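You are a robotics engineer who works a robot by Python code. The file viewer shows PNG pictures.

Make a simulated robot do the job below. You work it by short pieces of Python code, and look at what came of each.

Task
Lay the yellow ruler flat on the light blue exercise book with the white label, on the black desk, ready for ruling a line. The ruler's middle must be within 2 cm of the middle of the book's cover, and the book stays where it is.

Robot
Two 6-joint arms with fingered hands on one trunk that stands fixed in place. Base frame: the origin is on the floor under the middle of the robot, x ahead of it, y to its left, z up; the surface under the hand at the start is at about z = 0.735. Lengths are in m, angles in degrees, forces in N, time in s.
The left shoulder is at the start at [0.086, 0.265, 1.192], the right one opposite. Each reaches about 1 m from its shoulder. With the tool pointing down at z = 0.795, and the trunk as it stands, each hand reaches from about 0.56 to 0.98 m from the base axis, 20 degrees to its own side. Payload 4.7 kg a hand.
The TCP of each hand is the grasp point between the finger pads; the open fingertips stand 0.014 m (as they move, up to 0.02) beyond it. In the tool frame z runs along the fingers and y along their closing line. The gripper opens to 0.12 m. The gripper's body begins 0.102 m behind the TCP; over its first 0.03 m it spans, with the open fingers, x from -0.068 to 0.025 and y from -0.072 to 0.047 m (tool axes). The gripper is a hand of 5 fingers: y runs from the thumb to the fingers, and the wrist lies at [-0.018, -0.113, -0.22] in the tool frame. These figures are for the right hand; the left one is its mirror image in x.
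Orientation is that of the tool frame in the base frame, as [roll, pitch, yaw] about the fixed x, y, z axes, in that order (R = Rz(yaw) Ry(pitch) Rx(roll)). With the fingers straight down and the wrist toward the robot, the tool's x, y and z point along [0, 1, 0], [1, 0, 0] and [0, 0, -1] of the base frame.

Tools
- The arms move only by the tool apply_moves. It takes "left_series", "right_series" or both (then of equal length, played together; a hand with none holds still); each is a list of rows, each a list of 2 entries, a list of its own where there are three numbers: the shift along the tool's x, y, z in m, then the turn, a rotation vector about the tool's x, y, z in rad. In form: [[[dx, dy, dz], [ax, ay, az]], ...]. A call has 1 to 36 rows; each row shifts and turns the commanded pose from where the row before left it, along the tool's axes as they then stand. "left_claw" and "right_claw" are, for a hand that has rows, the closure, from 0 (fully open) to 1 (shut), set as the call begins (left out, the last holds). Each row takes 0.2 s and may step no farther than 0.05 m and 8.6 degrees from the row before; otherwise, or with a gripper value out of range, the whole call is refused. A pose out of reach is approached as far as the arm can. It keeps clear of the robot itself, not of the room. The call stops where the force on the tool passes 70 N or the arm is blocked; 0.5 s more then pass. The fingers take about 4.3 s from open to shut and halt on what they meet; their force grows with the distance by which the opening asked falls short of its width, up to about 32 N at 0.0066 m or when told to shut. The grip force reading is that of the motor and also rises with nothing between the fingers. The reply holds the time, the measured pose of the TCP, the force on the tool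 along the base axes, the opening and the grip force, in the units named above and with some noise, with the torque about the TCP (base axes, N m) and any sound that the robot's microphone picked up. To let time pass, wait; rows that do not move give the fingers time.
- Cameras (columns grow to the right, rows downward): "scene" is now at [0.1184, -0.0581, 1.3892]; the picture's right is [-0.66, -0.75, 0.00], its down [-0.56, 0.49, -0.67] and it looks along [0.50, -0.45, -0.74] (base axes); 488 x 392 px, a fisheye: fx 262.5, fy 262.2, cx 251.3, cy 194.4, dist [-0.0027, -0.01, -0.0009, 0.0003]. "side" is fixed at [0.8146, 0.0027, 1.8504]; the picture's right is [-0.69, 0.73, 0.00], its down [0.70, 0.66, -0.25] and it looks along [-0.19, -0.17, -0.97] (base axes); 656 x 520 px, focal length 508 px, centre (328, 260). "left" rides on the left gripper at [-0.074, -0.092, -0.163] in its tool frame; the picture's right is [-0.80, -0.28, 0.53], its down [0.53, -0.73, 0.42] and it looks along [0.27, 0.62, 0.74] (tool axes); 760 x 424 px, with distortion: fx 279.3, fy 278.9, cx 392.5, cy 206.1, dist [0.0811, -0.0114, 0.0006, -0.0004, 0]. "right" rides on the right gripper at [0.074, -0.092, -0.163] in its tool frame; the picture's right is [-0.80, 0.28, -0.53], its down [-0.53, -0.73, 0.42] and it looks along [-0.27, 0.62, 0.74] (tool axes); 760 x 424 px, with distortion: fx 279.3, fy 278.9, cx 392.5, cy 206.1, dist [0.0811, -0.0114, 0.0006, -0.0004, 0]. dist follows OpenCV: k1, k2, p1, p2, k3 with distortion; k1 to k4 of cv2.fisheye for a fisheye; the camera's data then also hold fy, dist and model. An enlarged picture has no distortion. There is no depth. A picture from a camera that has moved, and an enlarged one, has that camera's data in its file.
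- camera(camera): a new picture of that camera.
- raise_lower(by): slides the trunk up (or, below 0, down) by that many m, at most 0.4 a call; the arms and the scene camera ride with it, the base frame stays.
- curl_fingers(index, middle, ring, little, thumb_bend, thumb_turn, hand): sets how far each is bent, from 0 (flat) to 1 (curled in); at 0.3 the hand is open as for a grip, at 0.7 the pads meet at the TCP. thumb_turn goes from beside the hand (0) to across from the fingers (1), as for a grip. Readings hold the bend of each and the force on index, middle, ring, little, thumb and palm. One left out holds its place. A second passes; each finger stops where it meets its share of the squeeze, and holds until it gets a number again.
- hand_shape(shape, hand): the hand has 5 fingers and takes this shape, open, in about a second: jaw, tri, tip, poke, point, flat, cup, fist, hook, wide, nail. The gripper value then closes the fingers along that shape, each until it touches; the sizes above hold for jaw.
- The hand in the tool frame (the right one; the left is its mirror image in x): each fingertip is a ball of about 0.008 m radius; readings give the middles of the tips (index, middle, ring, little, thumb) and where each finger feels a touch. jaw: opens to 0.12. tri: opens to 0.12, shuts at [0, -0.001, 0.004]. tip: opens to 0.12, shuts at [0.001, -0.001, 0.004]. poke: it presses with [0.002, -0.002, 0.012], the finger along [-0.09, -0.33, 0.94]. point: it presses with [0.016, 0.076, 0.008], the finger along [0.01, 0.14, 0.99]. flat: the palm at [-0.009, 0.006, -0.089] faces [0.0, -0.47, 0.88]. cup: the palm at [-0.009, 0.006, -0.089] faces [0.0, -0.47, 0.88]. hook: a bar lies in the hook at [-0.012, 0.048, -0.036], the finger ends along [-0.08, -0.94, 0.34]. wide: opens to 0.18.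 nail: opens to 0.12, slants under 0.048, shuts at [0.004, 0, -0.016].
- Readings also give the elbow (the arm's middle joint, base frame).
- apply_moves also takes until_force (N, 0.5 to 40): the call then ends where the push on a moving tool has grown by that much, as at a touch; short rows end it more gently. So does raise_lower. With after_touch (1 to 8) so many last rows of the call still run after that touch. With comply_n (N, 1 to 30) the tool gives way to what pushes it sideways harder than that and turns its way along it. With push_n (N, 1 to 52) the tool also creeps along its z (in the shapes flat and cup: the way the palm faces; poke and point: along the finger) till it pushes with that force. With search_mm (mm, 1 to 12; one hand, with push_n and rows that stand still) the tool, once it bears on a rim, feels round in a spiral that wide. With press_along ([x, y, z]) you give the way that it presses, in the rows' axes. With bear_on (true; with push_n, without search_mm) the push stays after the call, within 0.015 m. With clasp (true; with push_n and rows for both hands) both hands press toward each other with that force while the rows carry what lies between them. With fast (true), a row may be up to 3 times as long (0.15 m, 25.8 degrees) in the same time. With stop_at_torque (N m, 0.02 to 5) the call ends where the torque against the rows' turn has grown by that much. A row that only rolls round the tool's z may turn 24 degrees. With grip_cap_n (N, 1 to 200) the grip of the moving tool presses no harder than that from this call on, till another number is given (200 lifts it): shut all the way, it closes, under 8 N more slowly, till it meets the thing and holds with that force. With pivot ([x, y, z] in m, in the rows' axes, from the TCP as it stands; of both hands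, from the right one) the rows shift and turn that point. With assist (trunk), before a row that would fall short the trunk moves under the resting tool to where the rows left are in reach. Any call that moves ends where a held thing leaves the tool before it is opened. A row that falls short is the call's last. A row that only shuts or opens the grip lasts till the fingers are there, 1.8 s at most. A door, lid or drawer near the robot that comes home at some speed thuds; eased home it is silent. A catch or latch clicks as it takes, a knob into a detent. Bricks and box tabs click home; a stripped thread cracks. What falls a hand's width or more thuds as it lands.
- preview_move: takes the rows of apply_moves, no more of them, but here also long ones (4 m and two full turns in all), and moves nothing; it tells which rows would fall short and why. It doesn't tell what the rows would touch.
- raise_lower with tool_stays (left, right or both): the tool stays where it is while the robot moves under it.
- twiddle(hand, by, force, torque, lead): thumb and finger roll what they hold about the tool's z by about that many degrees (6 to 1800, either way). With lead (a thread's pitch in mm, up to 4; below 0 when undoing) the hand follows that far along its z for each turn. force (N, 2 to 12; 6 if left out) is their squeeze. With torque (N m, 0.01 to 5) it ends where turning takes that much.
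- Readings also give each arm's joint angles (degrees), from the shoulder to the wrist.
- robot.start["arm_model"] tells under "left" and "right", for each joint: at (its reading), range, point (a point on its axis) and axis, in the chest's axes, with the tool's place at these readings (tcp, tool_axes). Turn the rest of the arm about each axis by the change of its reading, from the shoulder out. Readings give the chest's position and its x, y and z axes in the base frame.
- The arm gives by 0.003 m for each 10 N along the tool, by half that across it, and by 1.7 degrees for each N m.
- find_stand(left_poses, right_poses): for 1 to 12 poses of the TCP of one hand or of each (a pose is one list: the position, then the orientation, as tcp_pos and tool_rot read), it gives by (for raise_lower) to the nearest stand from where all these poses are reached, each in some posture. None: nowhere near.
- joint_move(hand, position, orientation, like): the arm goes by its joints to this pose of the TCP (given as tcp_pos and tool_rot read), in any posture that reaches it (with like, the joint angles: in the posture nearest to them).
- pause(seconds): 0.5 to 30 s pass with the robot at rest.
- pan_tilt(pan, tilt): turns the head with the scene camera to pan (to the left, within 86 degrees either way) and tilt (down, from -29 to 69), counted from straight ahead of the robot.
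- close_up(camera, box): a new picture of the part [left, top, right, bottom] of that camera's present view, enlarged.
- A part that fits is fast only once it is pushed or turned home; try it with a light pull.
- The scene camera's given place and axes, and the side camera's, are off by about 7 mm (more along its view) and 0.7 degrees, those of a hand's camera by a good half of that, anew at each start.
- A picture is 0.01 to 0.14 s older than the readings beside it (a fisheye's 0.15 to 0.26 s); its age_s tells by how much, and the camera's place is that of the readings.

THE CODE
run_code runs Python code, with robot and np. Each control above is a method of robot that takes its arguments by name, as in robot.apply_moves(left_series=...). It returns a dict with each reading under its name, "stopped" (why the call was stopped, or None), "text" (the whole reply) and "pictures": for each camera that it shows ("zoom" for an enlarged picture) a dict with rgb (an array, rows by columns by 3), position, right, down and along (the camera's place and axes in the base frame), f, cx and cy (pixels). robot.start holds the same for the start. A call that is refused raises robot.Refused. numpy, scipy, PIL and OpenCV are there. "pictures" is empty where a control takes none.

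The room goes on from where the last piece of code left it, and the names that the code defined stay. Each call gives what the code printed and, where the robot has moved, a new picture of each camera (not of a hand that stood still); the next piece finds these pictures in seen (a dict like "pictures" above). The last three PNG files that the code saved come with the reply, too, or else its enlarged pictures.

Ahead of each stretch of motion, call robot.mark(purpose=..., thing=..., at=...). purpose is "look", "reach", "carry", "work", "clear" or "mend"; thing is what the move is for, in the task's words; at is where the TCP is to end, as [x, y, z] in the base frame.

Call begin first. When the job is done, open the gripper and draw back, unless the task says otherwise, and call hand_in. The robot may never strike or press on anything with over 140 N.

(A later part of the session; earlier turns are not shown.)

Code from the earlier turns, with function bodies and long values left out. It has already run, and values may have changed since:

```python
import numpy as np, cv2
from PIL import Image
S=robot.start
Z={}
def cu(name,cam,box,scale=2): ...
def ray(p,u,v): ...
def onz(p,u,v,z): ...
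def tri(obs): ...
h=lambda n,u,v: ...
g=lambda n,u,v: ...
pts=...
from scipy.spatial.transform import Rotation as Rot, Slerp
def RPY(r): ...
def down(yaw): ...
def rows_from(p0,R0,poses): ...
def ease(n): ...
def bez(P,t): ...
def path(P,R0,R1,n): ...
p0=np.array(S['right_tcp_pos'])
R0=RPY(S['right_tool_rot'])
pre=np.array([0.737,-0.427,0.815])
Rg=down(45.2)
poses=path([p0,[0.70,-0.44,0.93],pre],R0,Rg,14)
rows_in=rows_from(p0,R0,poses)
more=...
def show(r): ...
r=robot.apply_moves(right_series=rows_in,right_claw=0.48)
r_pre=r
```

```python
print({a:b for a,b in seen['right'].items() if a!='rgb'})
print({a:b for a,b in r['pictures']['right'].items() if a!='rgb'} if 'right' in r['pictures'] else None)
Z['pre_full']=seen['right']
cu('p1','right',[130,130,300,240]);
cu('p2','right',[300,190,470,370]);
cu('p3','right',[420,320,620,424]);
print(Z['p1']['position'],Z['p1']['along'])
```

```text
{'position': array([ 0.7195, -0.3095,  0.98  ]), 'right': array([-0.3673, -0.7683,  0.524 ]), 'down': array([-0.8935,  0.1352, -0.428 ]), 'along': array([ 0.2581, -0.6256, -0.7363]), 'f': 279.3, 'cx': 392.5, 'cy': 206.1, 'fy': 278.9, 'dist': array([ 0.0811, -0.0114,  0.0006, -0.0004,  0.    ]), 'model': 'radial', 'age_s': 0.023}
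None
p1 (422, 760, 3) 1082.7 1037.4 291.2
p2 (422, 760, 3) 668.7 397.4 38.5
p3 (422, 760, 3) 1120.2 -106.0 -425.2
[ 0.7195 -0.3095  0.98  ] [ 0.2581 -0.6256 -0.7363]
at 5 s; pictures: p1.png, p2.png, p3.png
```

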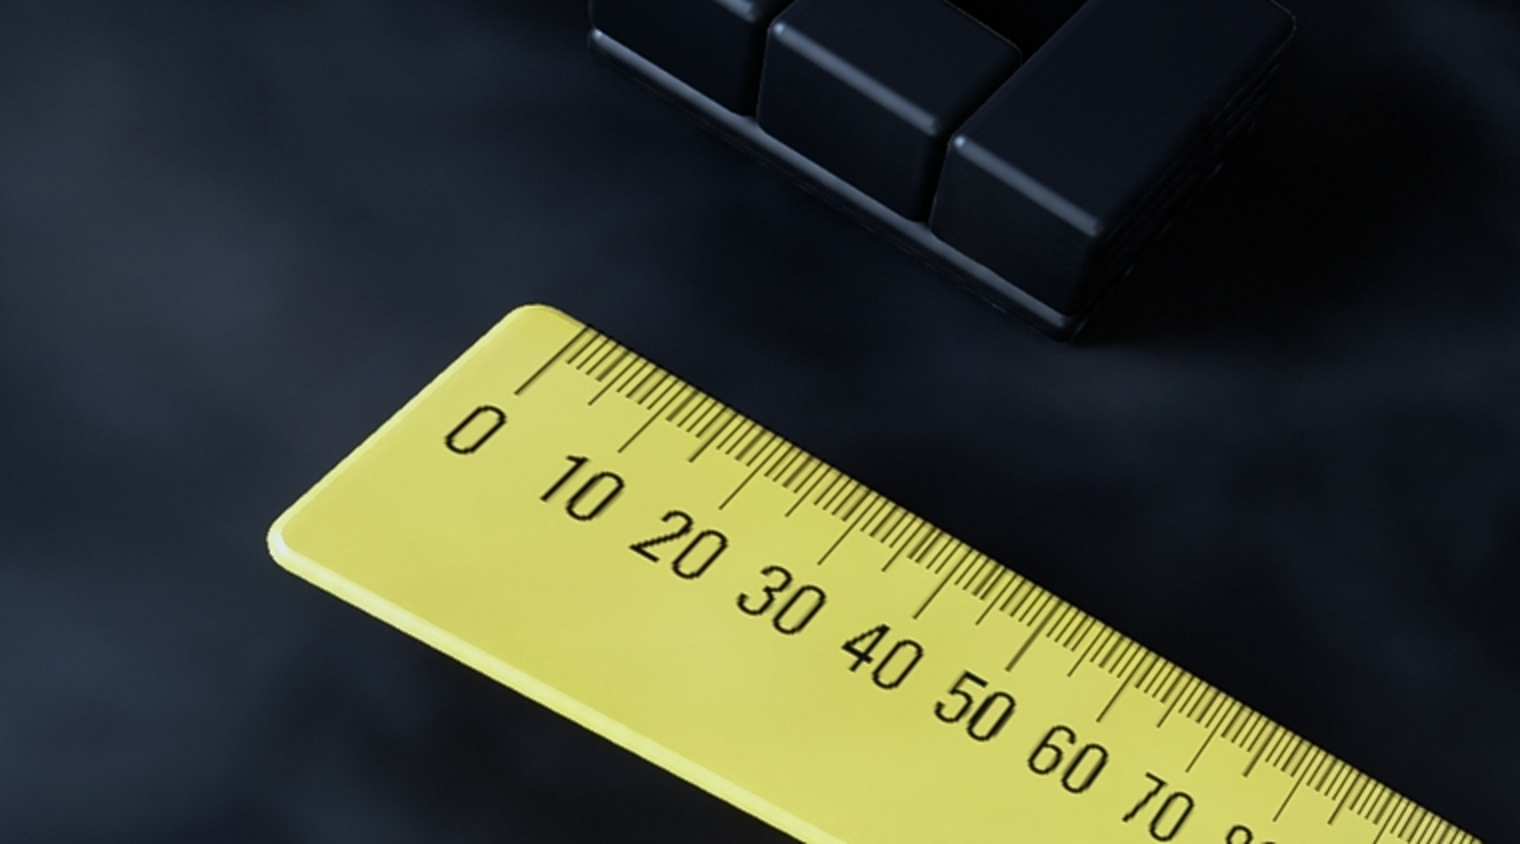

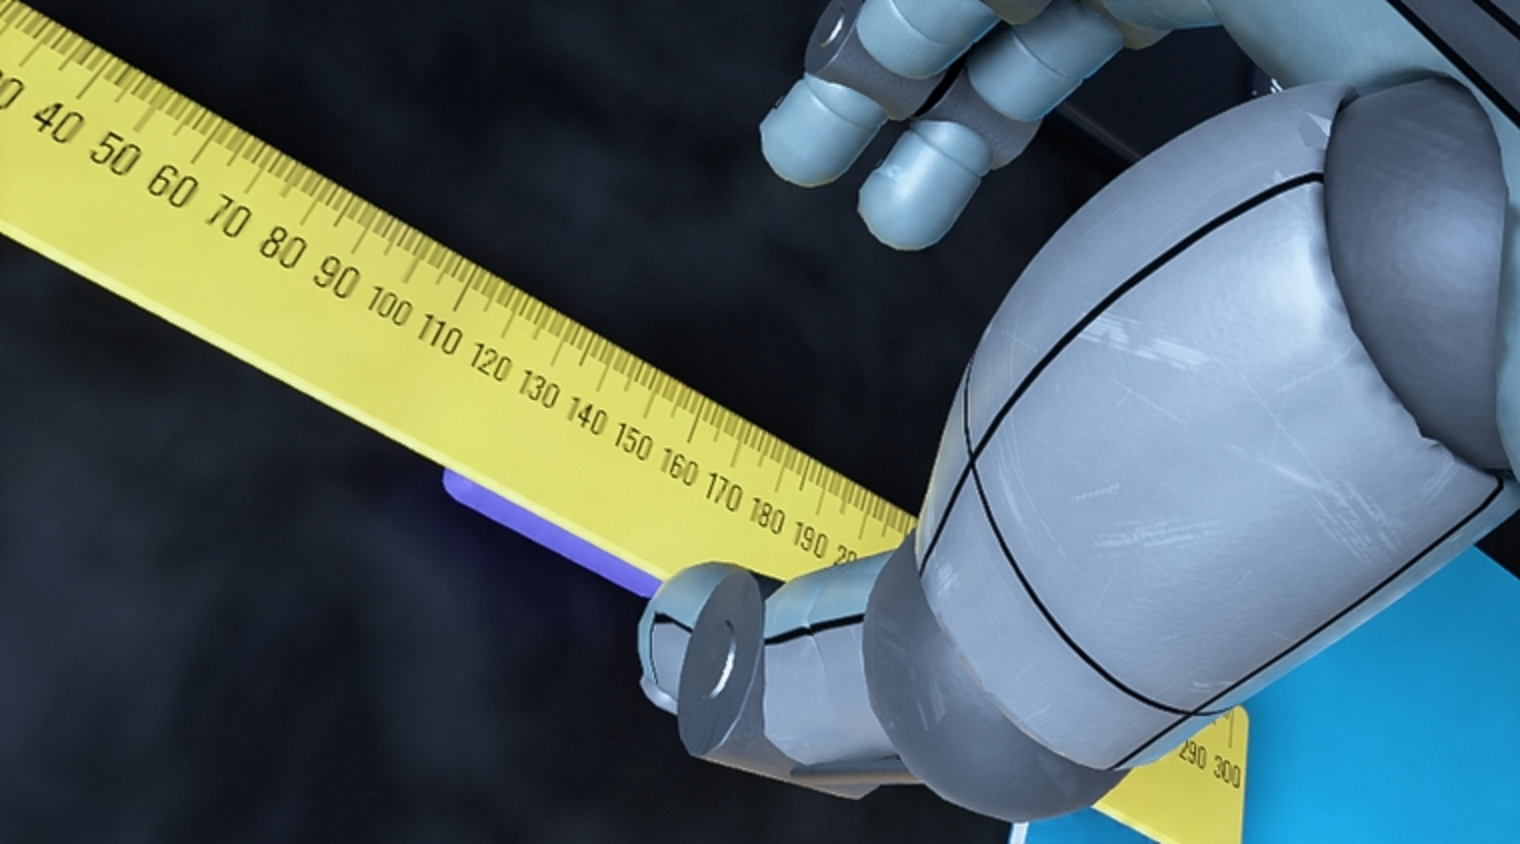

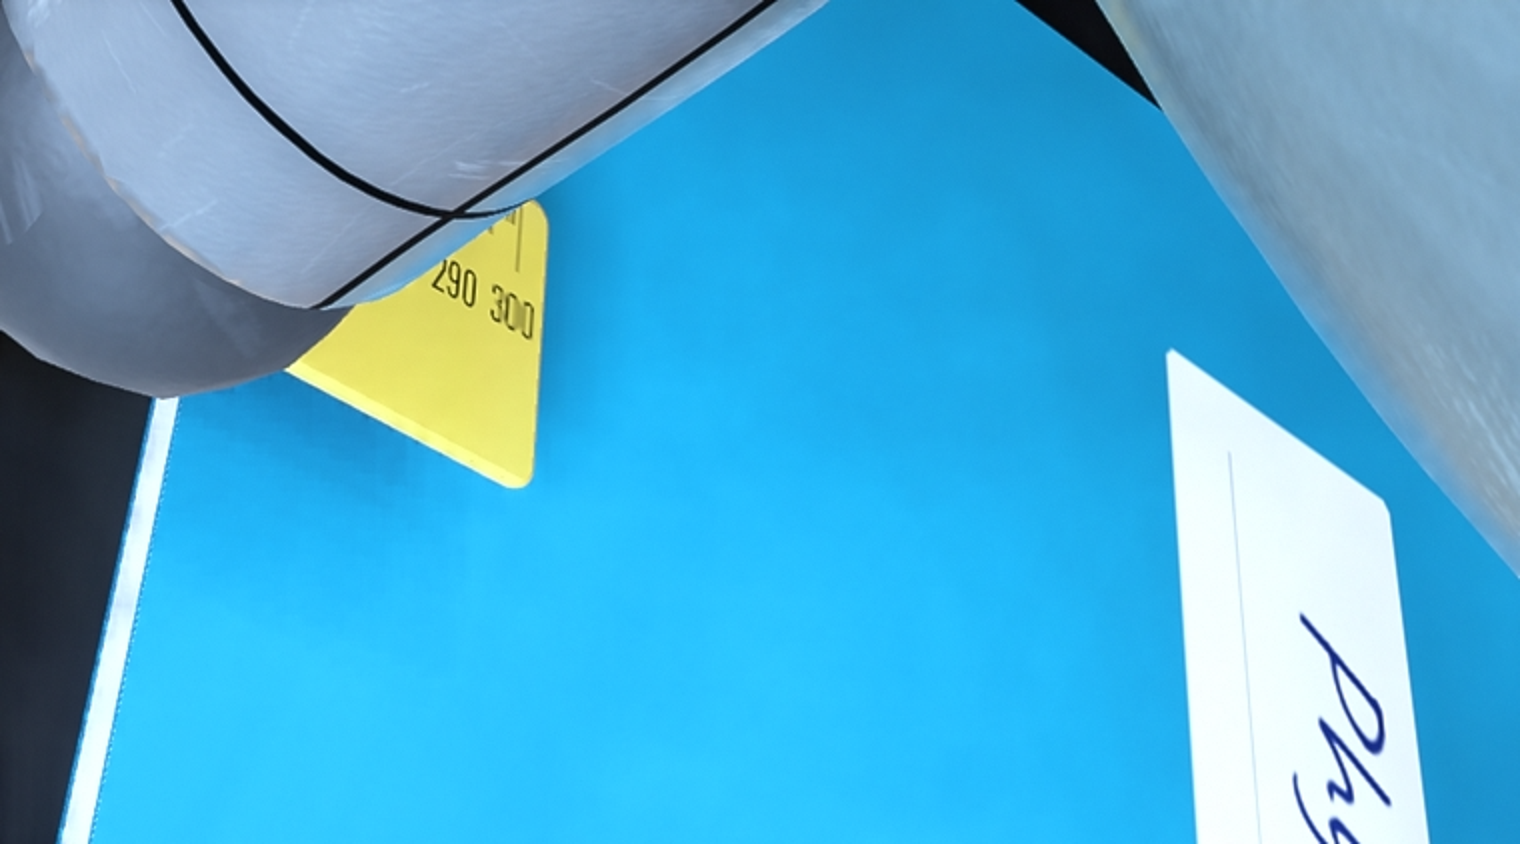

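```python
from scipy.optimize import least_squares
camof={'side':'side','s2':'side','s3':'side','scene':'scene','sc2':'scene','sc3':'scene','right':'h','r2':'h','r3':'h','p1':'h','p2':'h','p3':'h'}
def proj(p,X,e=np.zeros(6)):
    M=np.array([p['right'],p['down'],p['along']]);c=M@(np.array(X)-p['position'])-e[:3]
    c=Rot.from_rotvec(e[3:]).apply(c);return np.array([p['cx']+p['f']*c[0]/c[2],p['cy']+p['f']*c[1]/c[2]])
H=lambda u,v:np.array([(u+.5)/2-.5,(v+.5)/2-.5]);G=lambda u,v:np.array([u,v],float)
ticks=[('p1',0,H(517,394)),('p1',20,H(721,509)),('p1',50,H(1008,671)),('p1',70,H(1187,772)),('p2',60,H(195,162)),('p2',110,H(456,310)),('p2',160,H(689,442)),('p3',300,H(517,271)),('p2',300,H(1230,747)),
('r3',300,H(752,459)),('r3',280,H(683,270)),('r3',260,H(615,88))]
rc=[('sc2',-1,1,H(914,461)),('r3',-1,1,H(853,489)),('s2',-1,1,H(585,79)),('sc2',-1,-1,H(912,522)),('r3',-1,-1,H(553,560)),('s2',-1,-1,H(686,78)),('p3',-1,-1,H(533,484)),
('sc2',1,1,H(78,423)),('right',1,1,G(313.5,49)),('s2',1,1,H(557,993)),('p1',1,1,H(530,294)),('sc2',1,-1,H(56,484)),('right',1,-1,G(277,44)),('s2',1,-1,H(665,991)),('p1',1,-1,H(258,540))]
bc=[('sc2',1,1,H(851,328)),('r3',1,1,H(1414,140)),('s3',1,1,H(276,912)),('sc2',1,-1,H(773,707)),('r2',1,-1,H(424,691)),('s3',1,-1,H(938,936)),
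('scene',-1,1,G(437,209)),('s3',-1,1,H(376,88)),('scene',-1,-1,G(445,306)),('s3',-1,-1,H(1000,111))]
Rp=RPY(r_pre['right_tool_rot']);pp=np.array(r_pre['right_tcp_pos'])
tips=[('p2',pp+Rp.apply([0.0099,0.0402,0.0045]),H(808,138)),('p2',pp+Rp.apply([-0.0108,0.0405,0.004]),H(906,202))]
def frame(c,yaw,a,b): 
    return np.array(c)+a*np.array([np.cos(yaw),np.sin(yaw),0])+b*np.array([np.sin(yaw),-np.cos(yaw),0])
def res(x,usetips=True,sc=0.003):
    E={'h':x[0:6],'scene':x[6:12],'side':x[12:18]};c=x[18:21];yaw,L,W,to,s=x[21:26];b=x[26:29];by,BL,BW=x[29:32];e0=x[32:38]
    ee=lambda n:E[camof[n]]+(e0 if n in('right','r2','r3') else 0)
    o=[]
    for n,t,uv in ticks:o+=list((proj(Z[n],frame(c,yaw,(150-t)*1e-3*s,to),ee(n))-uv)/0.8)
    for n,a,bb,uv in rc:o+=list((proj(Z[n],frame(c,yaw,a*L/2,bb*W/2),ee(n))-uv)/1.5)
    for n,a,bb,uv in bc:o+=list((proj(Z[n],frame(b,by,a*BL/2,bb*BW/2),ee(n))-uv)/1.0)
    if usetips:
        for n,X,uv in tips:o+=list((proj(Z[n],X,ee(n))-uv)/2.5)
    o+=list(x[0:3]/0.0025)+list(x[3:6]/0.005)+list(x[6:9]/0.006)+list(x[9:12]/0.009)+list(x[12:15]/0.006)+list(x[15:18]/0.009)+[(s-1)/sc]+list(e0[:3]/0.0005)+list(e0[3:]/0.0015)
    return np.array(o)
x0=np.r_[np.zeros(18),0.738,-0.425,0.758,np.radians(45),0.312,0.034,0.008,1,0.553,-0.616,0.74,np.radians(41.5),0.297,0.21,np.zeros(6)]
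for ut,sc in((False,0.003),(True,0.05),(True,0.003)):
    f=least_squares(res,x0,args=(ut,sc),x_scale=0.01);x=f.x;sd=np.sqrt(np.diag(np.linalg.inv(f.jac.T@f.jac)))
    print('cost',f.cost,len(f.fun));print(' E',x[:6],x[6:12],x[12:18]);print(' ruler',x[18:21],sd[18:21],np.degrees(x[21]),x[22:26]);print(' book',x[26:29],sd[26:29],np.degrees(x[29]),x[30:32])
print(f.fun.round(1));xf=x
```

```text
cost 15.066437563710023 99
 E [-0.0028 -0.0001 -0.0023  0.0002 -0.0033  0.0014] [ 0.0039 -0.0006 -0.0003  0.0001 -0.0108  0.0019] [ 0.0002 -0.0018  0.0029  0.0046 -0.0075  0.0015]
 ruler [ 0.7325 -0.4252  0.7593] [0.0013 0.0011 0.0024] 45.187074045446536 [0.3101 0.033  0.0069 0.9977]
 book [ 0.5459 -0.6155  0.7396] [0.0013 0.0013 0.0026] 41.231435203743075 [0.2962 0.2086]
cost 17.065291609368114 103
 E [-0.0035 -0.0031 -0.0019  0.0009 -0.0057 -0.0007] [ 0.0014 -0.0015  0.0024 -0.0017 -0.0111  0.0003] [-0.0009 -0.0018  0.0027  0.0063 -0.0063 -0.0009]
 ruler [ 0.7352 -0.4253  0.7608] [0.0006 0.001  0.0012] 45.02655353559636 [0.3092 0.0329 0.0069 0.9946]
 book [ 0.5487 -0.6146  0.7414] [0.001  0.0012 0.0016] 41.093756809291435 [0.2953 0.2085]
cost 17.839123116405435 103
 E [-0.0036 -0.0032 -0.0028  0.001  -0.0057 -0.001 ] [ 0.0017 -0.0012  0.0003 -0.0015 -0.0109 -0.    ] [-0.0003 -0.0012  0.0007  0.0061 -0.0064 -0.0012]
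 ruler [ 0.7351 -0.425   0.7608] [0.0006 0.0009 0.0012] 45.007162783932344 [0.31   0.033  0.0069 0.9974]
 book [ 0.5482 -0.6147  0.7412] [0.0009 0.0012 0.0016] 41.07305654543045 [0.2959 0.2089]
[-0.2 -0.1 -0.2 -0.3 -0.  -0.6  0.7 -0.4 -1.6  0.6 -0.7  0.3  0.2  0.2
 -0.3 -0.4 -0.1 -0.5 -0.2 -0.3 -0.3  0.5 -0.  -0.6 -0.  -0.3  0.1  0.2
  0.2  0.2 -0.8 -0.3  1.5  0.8 -0.5 -0.4  0.3  2.   0.6  0.5 -0.3 -0.3
  0.7  0.4  1.1  0.8 -0.1  0.  -0.4 -0.2 -0.1 -0.1  0.5  0.1  0.5 -0.1
 -0.2 -0.4 -0.7 -0.  -0.3 -0.3  0.1  0.7 -0.5 -0.4 -0.7 -0.1  0.5  0.5
  1.   0.7  0.4 -0.2 -0.3 -0.3 -0.2 -1.  -1.5 -1.3 -1.1  0.2 -1.1 -0.2
  0.3 -0.2  0.1 -0.2 -1.2 -0.  -0.1 -0.2  0.1  0.7 -0.7 -0.1 -0.9  0.8
  0.3 -0.1 -0.3 -0.7  0.9]
at 5 s; pictures: none, as the robot has not moved
```

```python
def pose(r): return np.array(r['right_tcp_pos']),RPY(r['right_tool_rot'])
gp=np.array([0.7351,-0.4251,0.7635]);Rg=down(45.0)
robot.mark(purpose='reach',thing='yellow ruler',at=gp.tolist())
p,R=pose(r)
r=robot.apply_moves(right_series=rows_from(p,R,path([p,gp],R,Rg,6)),right_claw=0.6);show(r);r_g=r
cu('g1','right',[300,190,470,370]);
def overlay(name,pts,e):
    im=np.array(Image.open(name+'.png'))
    for X in pts:
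        uv=(proj(Z[name],X,e)+.5)*2-.5;cv2.circle(im,tuple(int(round(a)) for a in uv),3,(255,0,0),-1)
    Image.fromarray(im).save(name+'.png')
p,R=pose(r)
overlay('g1',[frame(xf[18:21],xf[21],(150-t)*1e-3*xf[25],xf[24]) for t in range(60,220,10)]+[p+R.apply(t) for t in np.array(r['right_fingertips'])[[0,1,4]]],xf[:6])
```

```text
stopped None
  clock 6.5
  right_tcp_pos [0.7331, -0.4268, 0.7626]
  right_tool_rot [-179.8, 0.2, 45.0]
  right_ft_force [-0.7, -0.2, 0.3]
  right_torque [-0.01, -0.01, 0.02]
  right_grip_width 0.0444
  right_finger_force 0.1
  right_shape tri
  right_bend [0.54, 0.54, 0.95, 0.96, 0.55, 1.0]
  right_finger forces [0.1, 0.0, 0.1, 0.1, 0.0, 0.1]
  right_fingertips [[0.0088, 0.0317, 0.005], [-0.0105, 0.0324, 0.0045], [-0.0293, -0.0083, -0.0661], [-0.0431, -0.0104, -0.0726], [0.0008, -0.0325, 0.0036]]
  right_joint angles [31.8, 20.6, 0.0, 86.3, -6.4, -92.4, 46.2]
  right_elbow [0.3344, -0.3935, 0.8657]
  right joints allow a turn about the tool's z of [70.0, -140.0]
  chest position [0.0052, -0.0001, 1.1857]
g1 (422, 760, 3) 668.7 397.4 38.5
at 6 s; pictures: scene, right, side, g1.png
```

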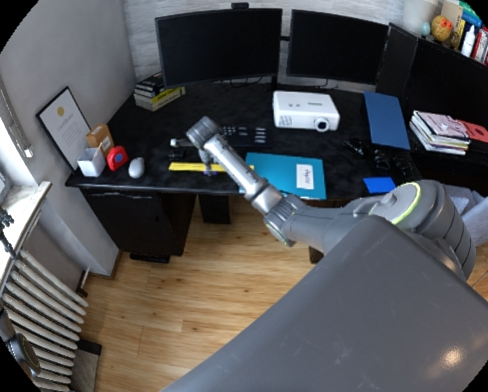

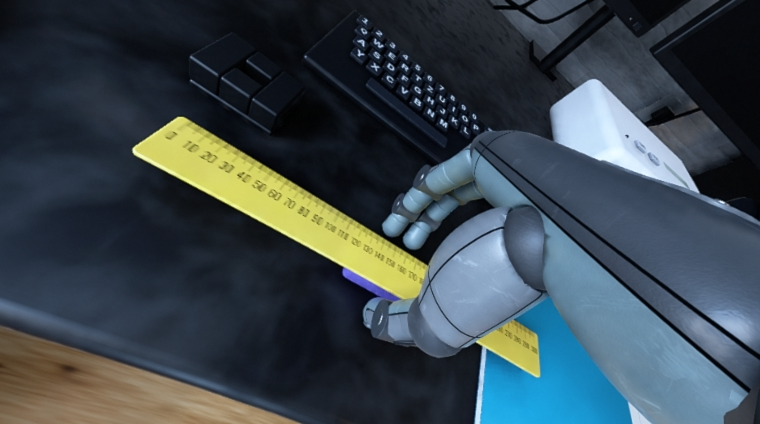

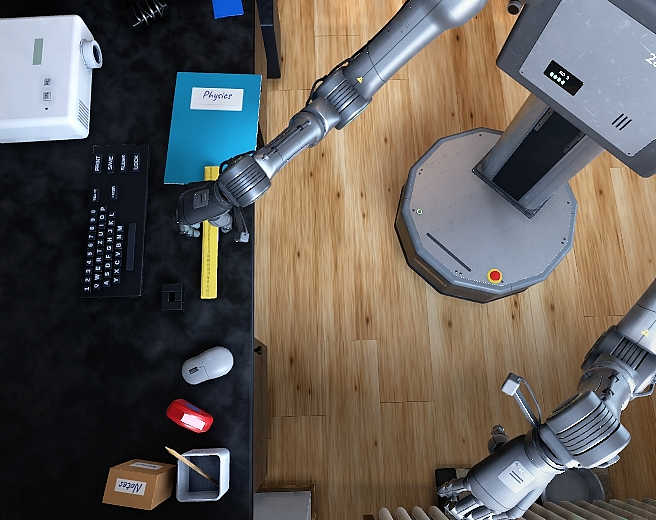

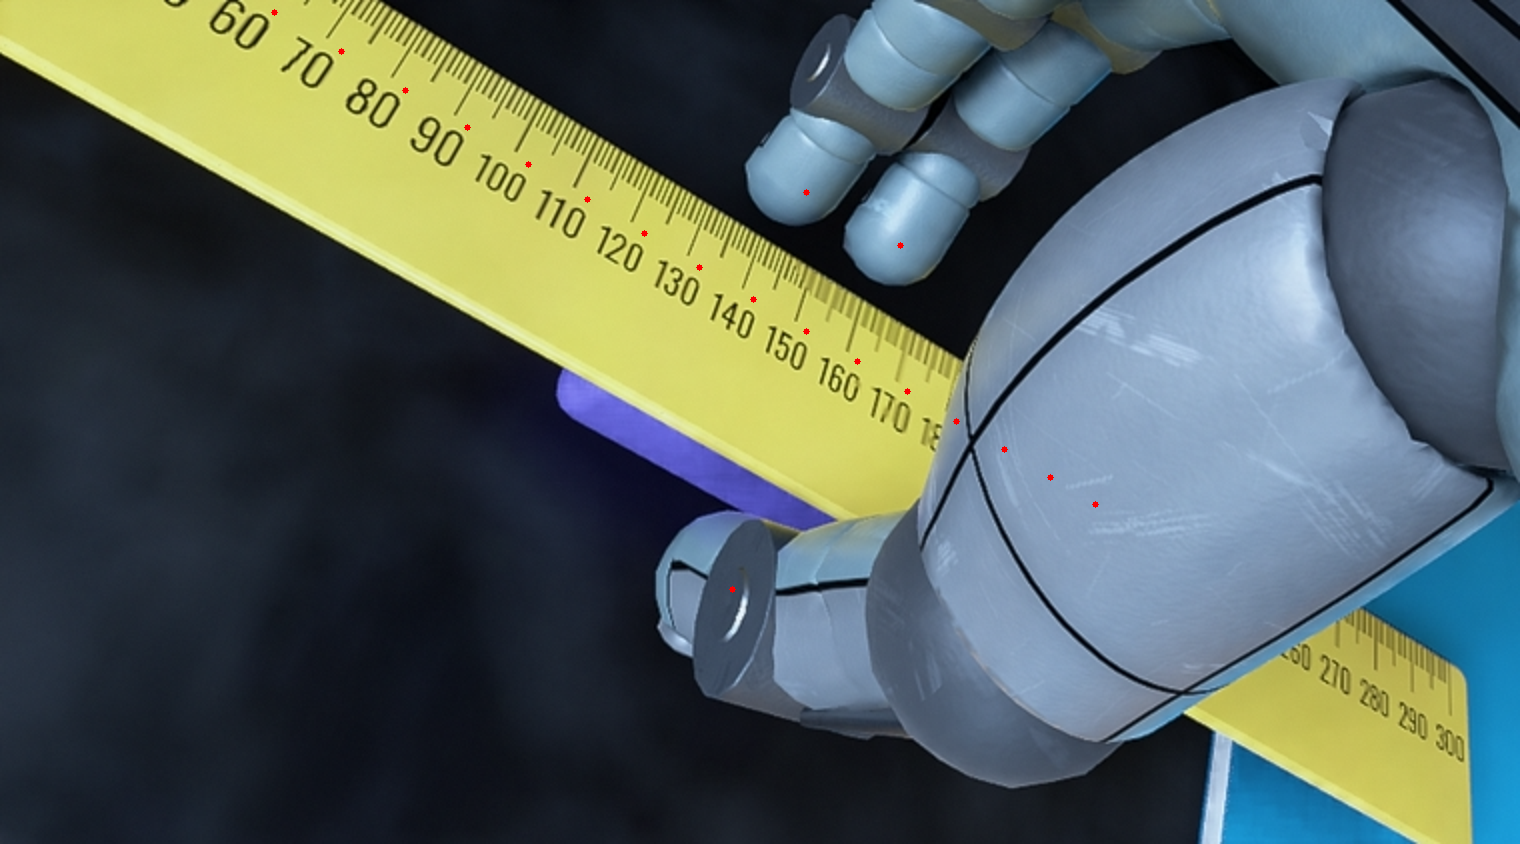

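```python
def camtool(name,rr):
    p,R=pose(rr);c=Z[name];return R.inv().apply(c['position']-p),R.inv().apply(np.array([c['right'],c['down'],c['along']]))
print(camtool('right',S),camtool('p2',r_pre),camtool('g1',r_g),sep='\n')
rr=robot.camera(camera='right');print(rr['text'][:600]); print(rr['pictures']['right']['position'],Z['g1']['position'],seen['right']['position'])
# work in the tool frame
ct=(camtool('right',S)[0]+camtool('p2',r_pre)[0])/2;Mt=camtool('p2',r_pre)[1]
def toolcam(name):
    c=dict(Z[name]);c['position']=camtool('p2',r_pre)[0];c['right'],c['down'],c['along']=Mt;return c
T=toolcam('g1')
for t in np.array(r_g['right_fingertips'])[[0,1,4]]: print((proj(T,t,xf[:6])+.5)*2-.5)
tk=[(70,H(328,37)),(80,H(393,77)),(90,H(456,114)),(100,H(517,151)),(110,H(575,187)),(120,H(633,221)),(130,H(689,255)),(140,H(744,288)),(150,H(797,320)),(160,H(848,351)),(280,H(1374,669)),(290,H(1413,691)),(300,H(1451,714))]
def rfit(y):
    return np.concatenate([proj(T,y[:3]+(150-t)*1e-3*xf[25]*np.array([np.cos(y[3]),np.sin(y[3]),y[4]])+[0,xf[24],0],xf[:6])-uv for t,uv in tk])
f=least_squares(rfit,np.zeros(5),x_scale=0.01);print(f.x,f.fun.round(1))
```

```text
(array([ 0.0747, -0.092 , -0.162 ]), array([[-0.8041,  0.2781, -0.5255],
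       [-0.5315, -0.7324,  0.4255],
       [-0.2665,  0.6214,  0.7368]]))
(array([ 0.0719, -0.0914, -0.1618]), array([[-0.8026,  0.2821, -0.5253],
       [-0.5339, -0.7324,  0.4223],
       [-0.2657,  0.6196,  0.7386]]))
(array([ 0.075 , -0.0917, -0.1631]), array([[-0.8042,  0.279 , -0.5249],
       [-0.5311, -0.7335,  0.424 ],
       [-0.2667,  0.6197,  0.7381]]))
taken
[ 0.7221 -0.3089  0.9258] [ 0.7221 -0.3089  0.9258] [ 0.7221 -0.3089  0.9258]
[796.1108 180.7691]
[891.0562 235.3114]
[717.0725 579.2591]
[ 0.002   0.0009  0.0026 -0.002  -0.0025] [ 0.2  0.2 -0.  -0.3 -0.2  0.1 -0.2 -0.   0.3 -0.2  0.1  0.2  0.1  0.
 -0.2 -0.  -0.2 -0.1  0.1 -0.   0.8 -0.   0.   0.3 -0.7 -0.2]
at 6 s; pictures: none, as the robot has not moved
```

```python
robot.mark(purpose='reach',thing='yellow ruler',at=gp.tolist())
r=robot.apply_moves(right_series=[[[0,0,0],[0,0,0]]],right_claw=1.0,grip_cap_n=8);show(r);r_c=r
cu('c1','right',[300,190,470,370]);
```

```text
stopped None
  clock 8.1
  right_tcp_pos [0.7333, -0.4269, 0.7628]
  right_tool_rot [-179.9, 0.2, 45.0]
  right_ft_force [1.0, -0.4, 0.5]
  right_mean force [0.12, -0.19, 0.11]
  right_torque [0.04, 0.0, 0.0]
  right_grip_width 0.0288
  right_finger_force 7.7
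  right_shape tri
  right_bend [0.61, 0.6, 0.99, 1.0, 0.6, 1.0]
  right_finger forces [5.5, 3.2, 0.1, 0.1, 8.7, 0.1]
  right_fingertips [[0.01, 0.0206, 0.0051], [-0.0098, 0.0236, 0.0043], [-0.0297, -0.0081, -0.0714], [-0.0433, -0.0086, -0.0793], [0.0002, -0.0252, 0.0023]]
  right_touch [[0.0098, 0.0151, 0.0052], [-0.0107, 0.0162, 0.0044], None, None, [-0.0002, -0.0177, 0.0031]]
  right_joint angles [31.8, 20.6, 0.0, 86.3, -6.4, -92.4, 46.2]
  right_elbow [0.3344, -0.3935, 0.8657]
  right joints allow a turn about the tool's z of [70.0, -140.0]
  chest position [0.0052, -0.0001, 1.1857]
c1 (422, 760, 3) 668.7 397.4 38.5
at 8 s; pictures: scene, right, side, c1.png
```

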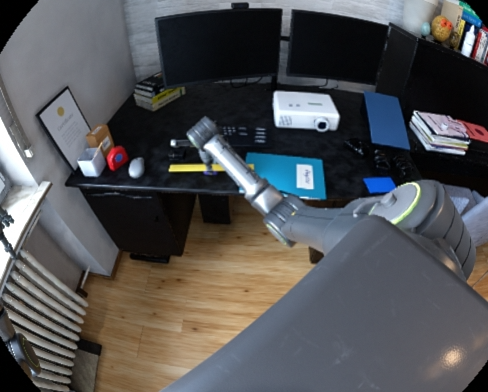

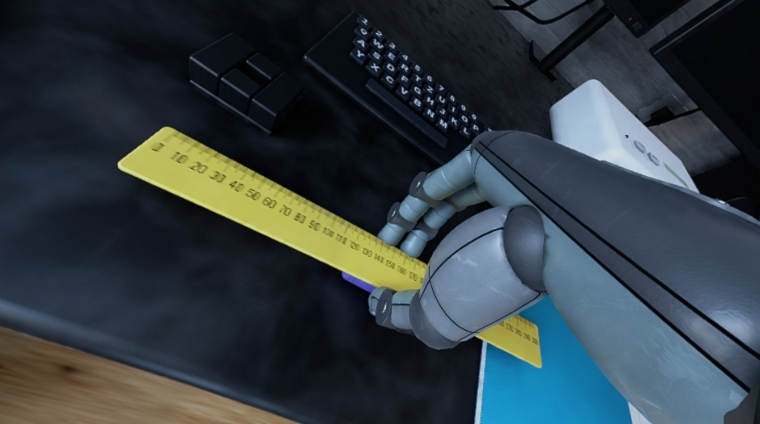

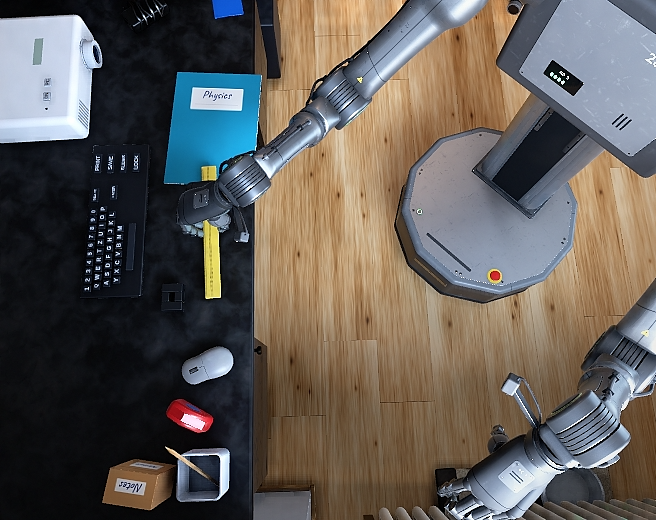

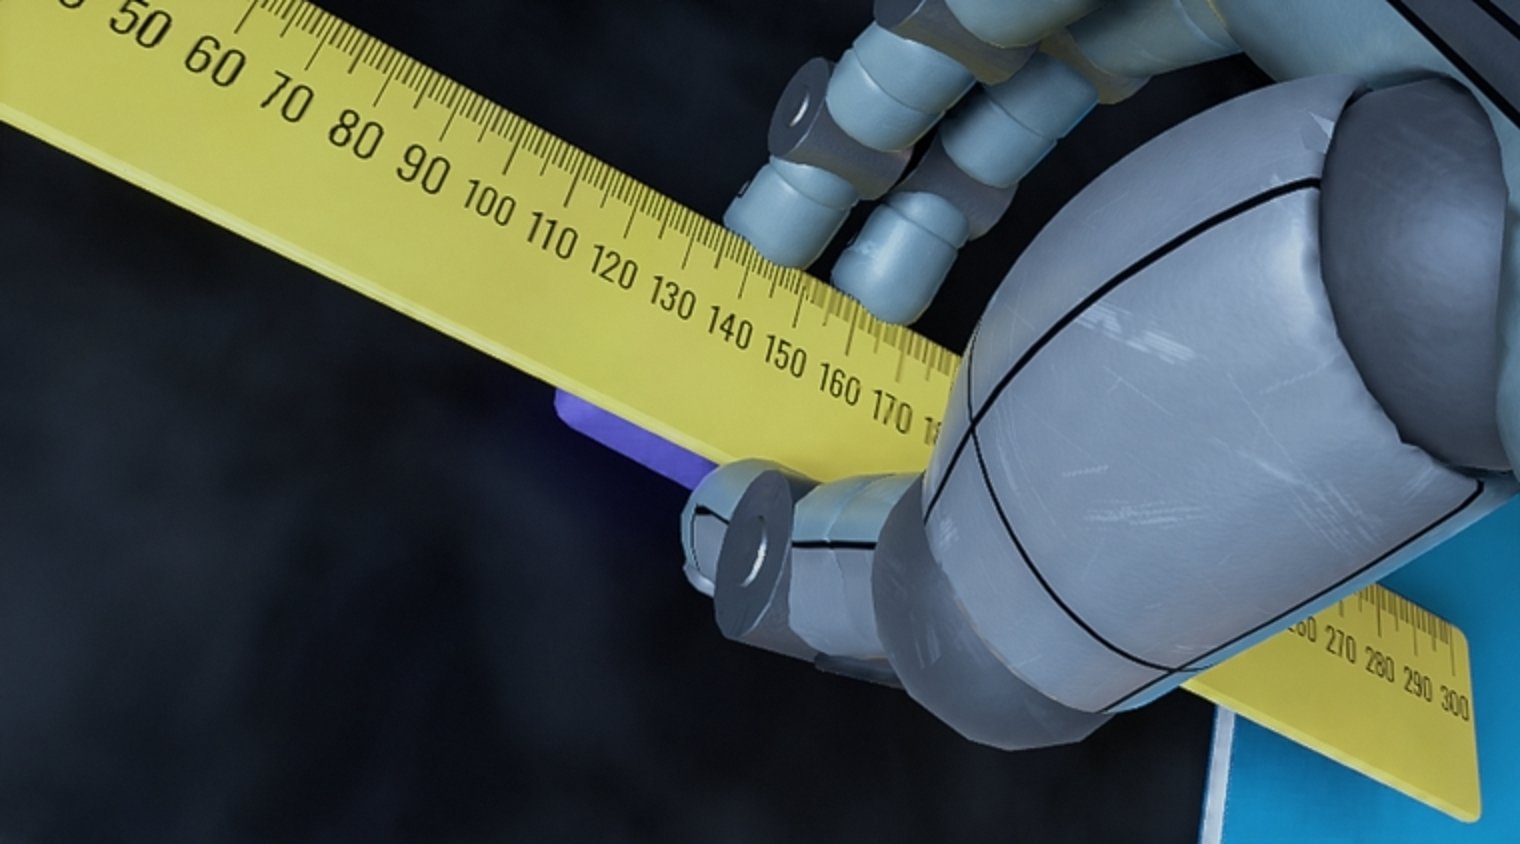

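```python
T=toolcam('c1')
tk=[(60,H(236,32)),(70,H(307,70)),(80,H(375,106)),(90,H(441,141)),(100,H(505,174)),(110,H(566,206)),(120,H(626,238)),(130,H(684,269)),(140,H(740,299)),(150,H(795,327)),(160,H(847,355)),(280,H(1380,637)),(290,H(1417,656)),(300,H(1454,675))]
f=least_squares(rfit,np.zeros(5),x_scale=0.01);ih=f.x;print(ih,np.degrees(ih[3:]),np.abs(f.fun).max())
book=np.array([0.5483,-0.6155,0.7405]);byaw=41.1
Rpl=down(byaw+np.degrees(ih[3]))
print('ruler dir',np.degrees(np.arctan2(*Rpl.apply([np.cos(ih[3]),np.sin(ih[3]),0])[[1,0]])))
pl=book-Rpl.apply([ih[0],ih[1],0]);pl[2]=0.7535
over=pl+[0,0,0.016]
p,R=pose(r)
poses=path([p,p+[0,0,0.07],over+[0,0,0.06],over],R,Rpl,16)
rows=rows_from(p,R,poses)
pv=robot.preview_move(right_series=rows);print(pv['text'])
if 'every row is in reach' in pv['text']:
    robot.mark(purpose='carry',thing='yellow ruler',at=pl.tolist())
    r=robot.apply_moves(right_series=rows);show(r);r_o=r
    cu('o1','right',[300,190,470,370]);cu('o2','side',[150,60,290,260]);
```

```text
[ 0.0021 -0.0006  0.0023 -0.0568  0.0039] [-3.2522  0.2219] 0.3246537822869868
ruler dir 41.099999999999994
every row is in reach
right fingertips at the last pose, as now bent (base frame): [[0.568, -0.626, 0.764], [0.554, -0.64, 0.765], [0.52, -0.627, 0.841], [0.508, -0.635, 0.848], [0.532, -0.596, 0.766]]
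stopped None
  clock 12.2
  right_tcp_pos [0.5459, -0.6164, 0.7691]
  right_tool_rot [-179.7, -0.3, 37.9]
  right_ft_force [0.1, -0.4, 0.1]
  right_torque [0.0, 0.03, 0.02]
  right_grip_width 0.0277
  right_finger_force 7.8
  right_shape tri
  right_bend [0.61, 0.61, 1.0, 1.0, 0.6, 1.0]
  right_finger forces [5.9, 2.8, 0.1, 0.0, 8.7, 0.1]
  right_fingertips [[0.0109, 0.0218, 0.0045], [-0.0109, 0.0234, 0.0046], [-0.0298, -0.0045, -0.0782], [-0.0432, -0.0055, -0.0841], [0.0013, -0.0247, 0.0043]]
  right_touch [[0.0101, 0.0154, 0.0051], [-0.011, 0.0162, 0.0041], None, None, [0.0015, -0.0181, 0.0044]]
  right_joint angles [6.5, 50.4, 0.0, 106.2, 19.6, -89.7, 62.2]
  right_elbow [0.1448, -0.5943, 0.9206]
  right joints allow a turn about the tool's z of [40.0, -160.0]
  chest position [0.005, -0.0021, 1.1853]
o1 (422, 760, 3) 668.7 397.4 38.5
o2 (520, 656, 3) 1321.1 608.8 520.0
at 12 s; pictures: scene, right, side, o1.png, o2.png
```

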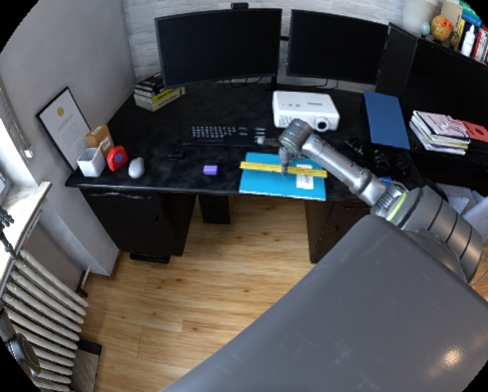

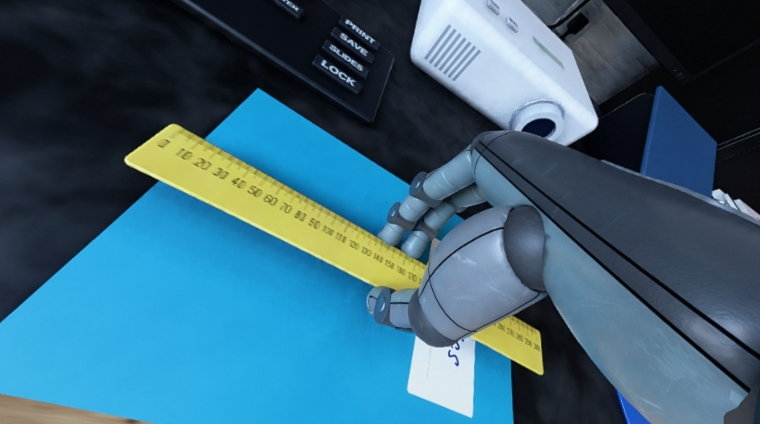

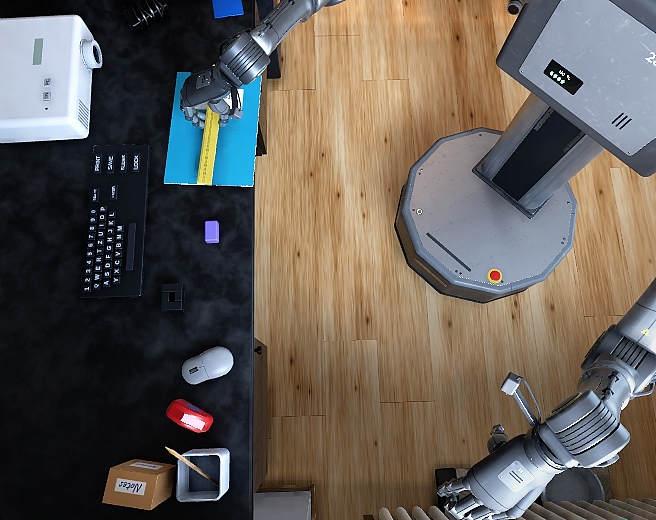

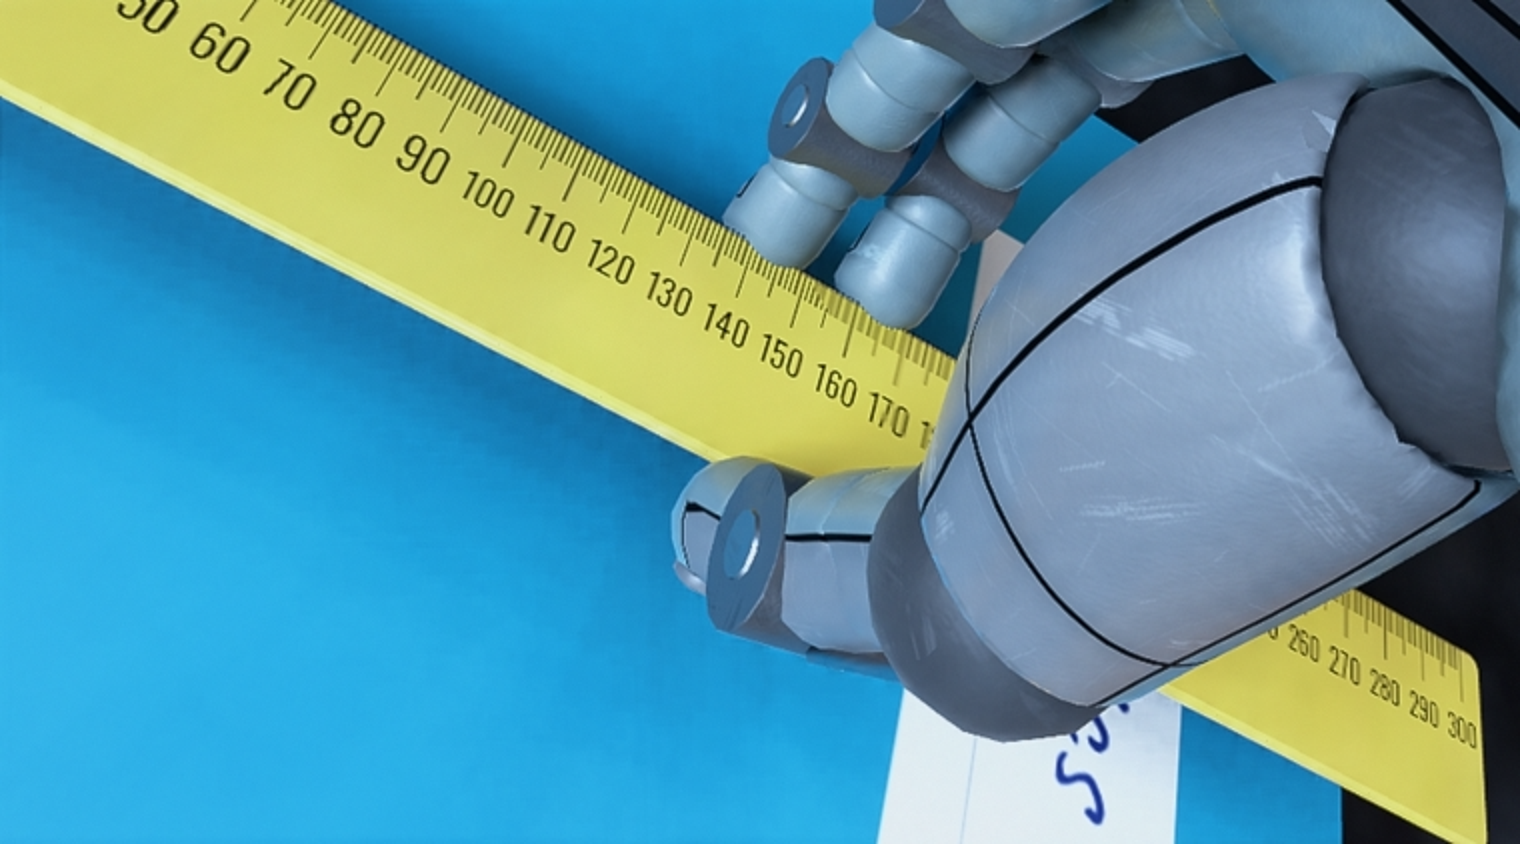

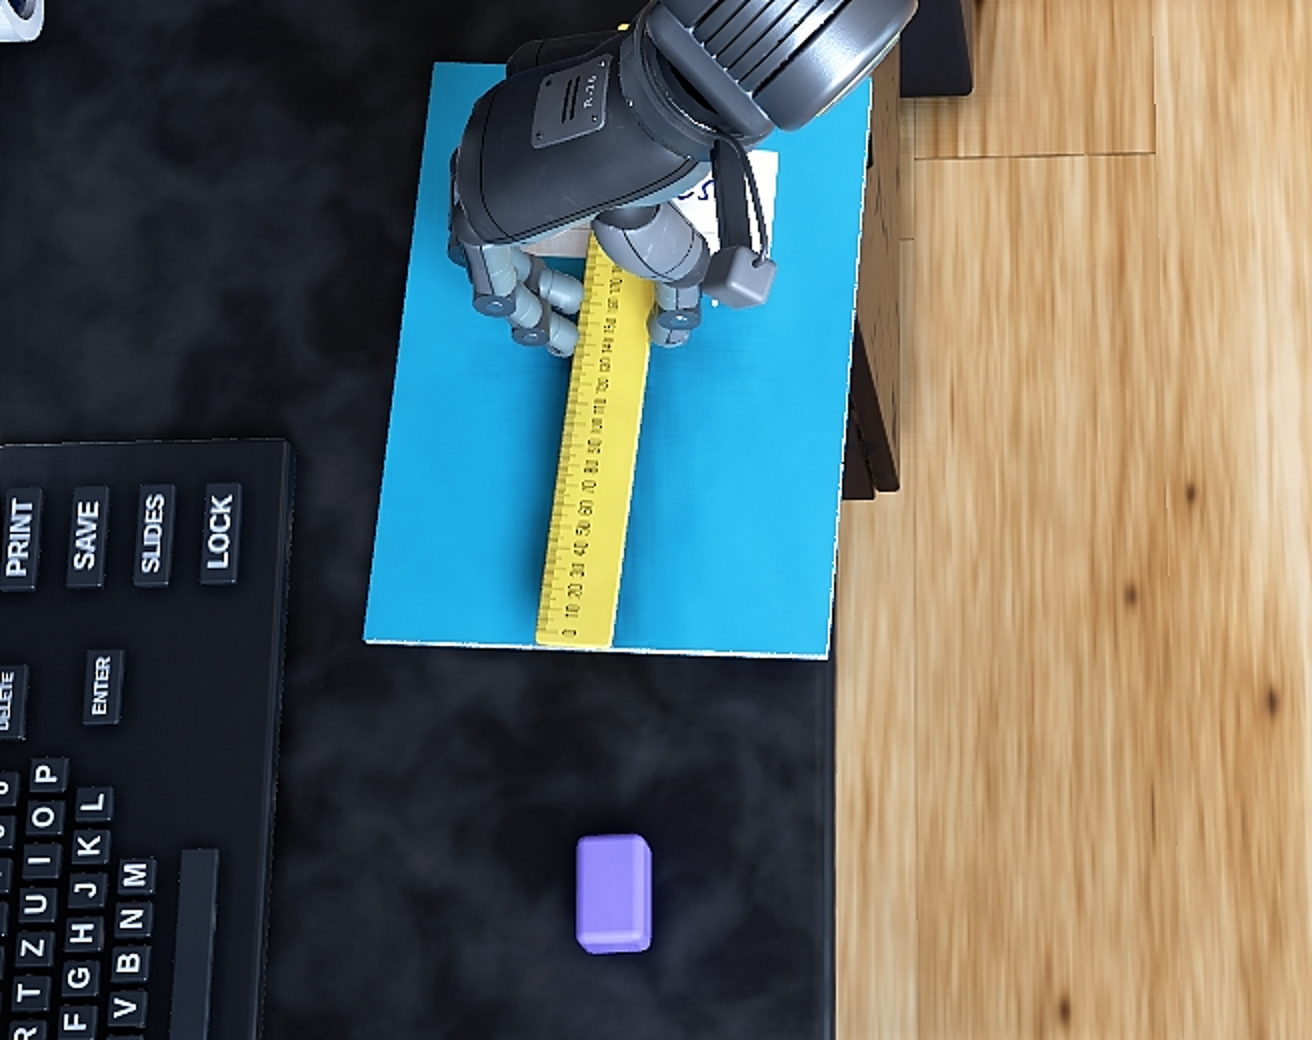

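```python
robot.mark(purpose='carry',thing='yellow ruler',at=pl.tolist())
dz=[0.004,0.004,0.003,0.002,0.0015,0.001,0.001,0.001,0.001,0.001,0.001]
rows=[[[0.0003 if i<3 else 0,0,d],[0,0,-0.004 if i<3 else 0]] for i,d in enumerate(dz)]
r=robot.apply_moves(right_series=rows,until_force=2.0);show(r)
cu('d1','right',[300,190,470,370]);cu('d2','scene',[230,140,335,205]);
```

```text
stopped stopped in row 7 (right hand): the force on the tool changed by as much as was asked; the commanded pose now lies on the row's line, as far along as the tool got
  clock 14.1
  right_tcp_pos [0.5483, -0.6143, 0.7554]
  right_tool_rot [-180.0, -0.3, 38.4]
  right_ft_force [-0.4, -0.3, -0.7]
  right_torque [0.03, 0.0, 0.0]
  right_grip_width 0.0276
  right_finger_force 7.3
  right_shape tri
  right_bend [0.61, 0.61, 1.0, 1.0, 0.6, 1.0]
  right_finger forces [5.5, 3.5, 0.0, 0.1, 8.9, 0.0]
  right_fingertips [[0.0109, 0.0218, 0.0045], [-0.0109, 0.0234, 0.0046], [-0.0298, -0.0045, -0.0782], [-0.0432, -0.0055, -0.0841], [-0.0001, -0.0251, 0.0042]]
  right_touch [[0.01, 0.015, 0.0056], [-0.0108, 0.0154, 0.0047], None, None, [0.0, -0.0183, 0.004]]
  right_joint angles [6.0, 49.0, 0.0, 105.2, 18.1, -87.9, 61.3]
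  right_elbow [0.1431, -0.587, 0.9092]
  right joints allow a turn about the tool's z of [40.0, -160.0]
  chest position [0.0051, -0.0022, 1.1853]
d1 (422, 760, 3) 668.7 397.4 38.5
d2 (488, 488, 3) 1167.8 96.4 346.7
at 14 s; pictures: scene, right, side, d1.png, d2.png
```

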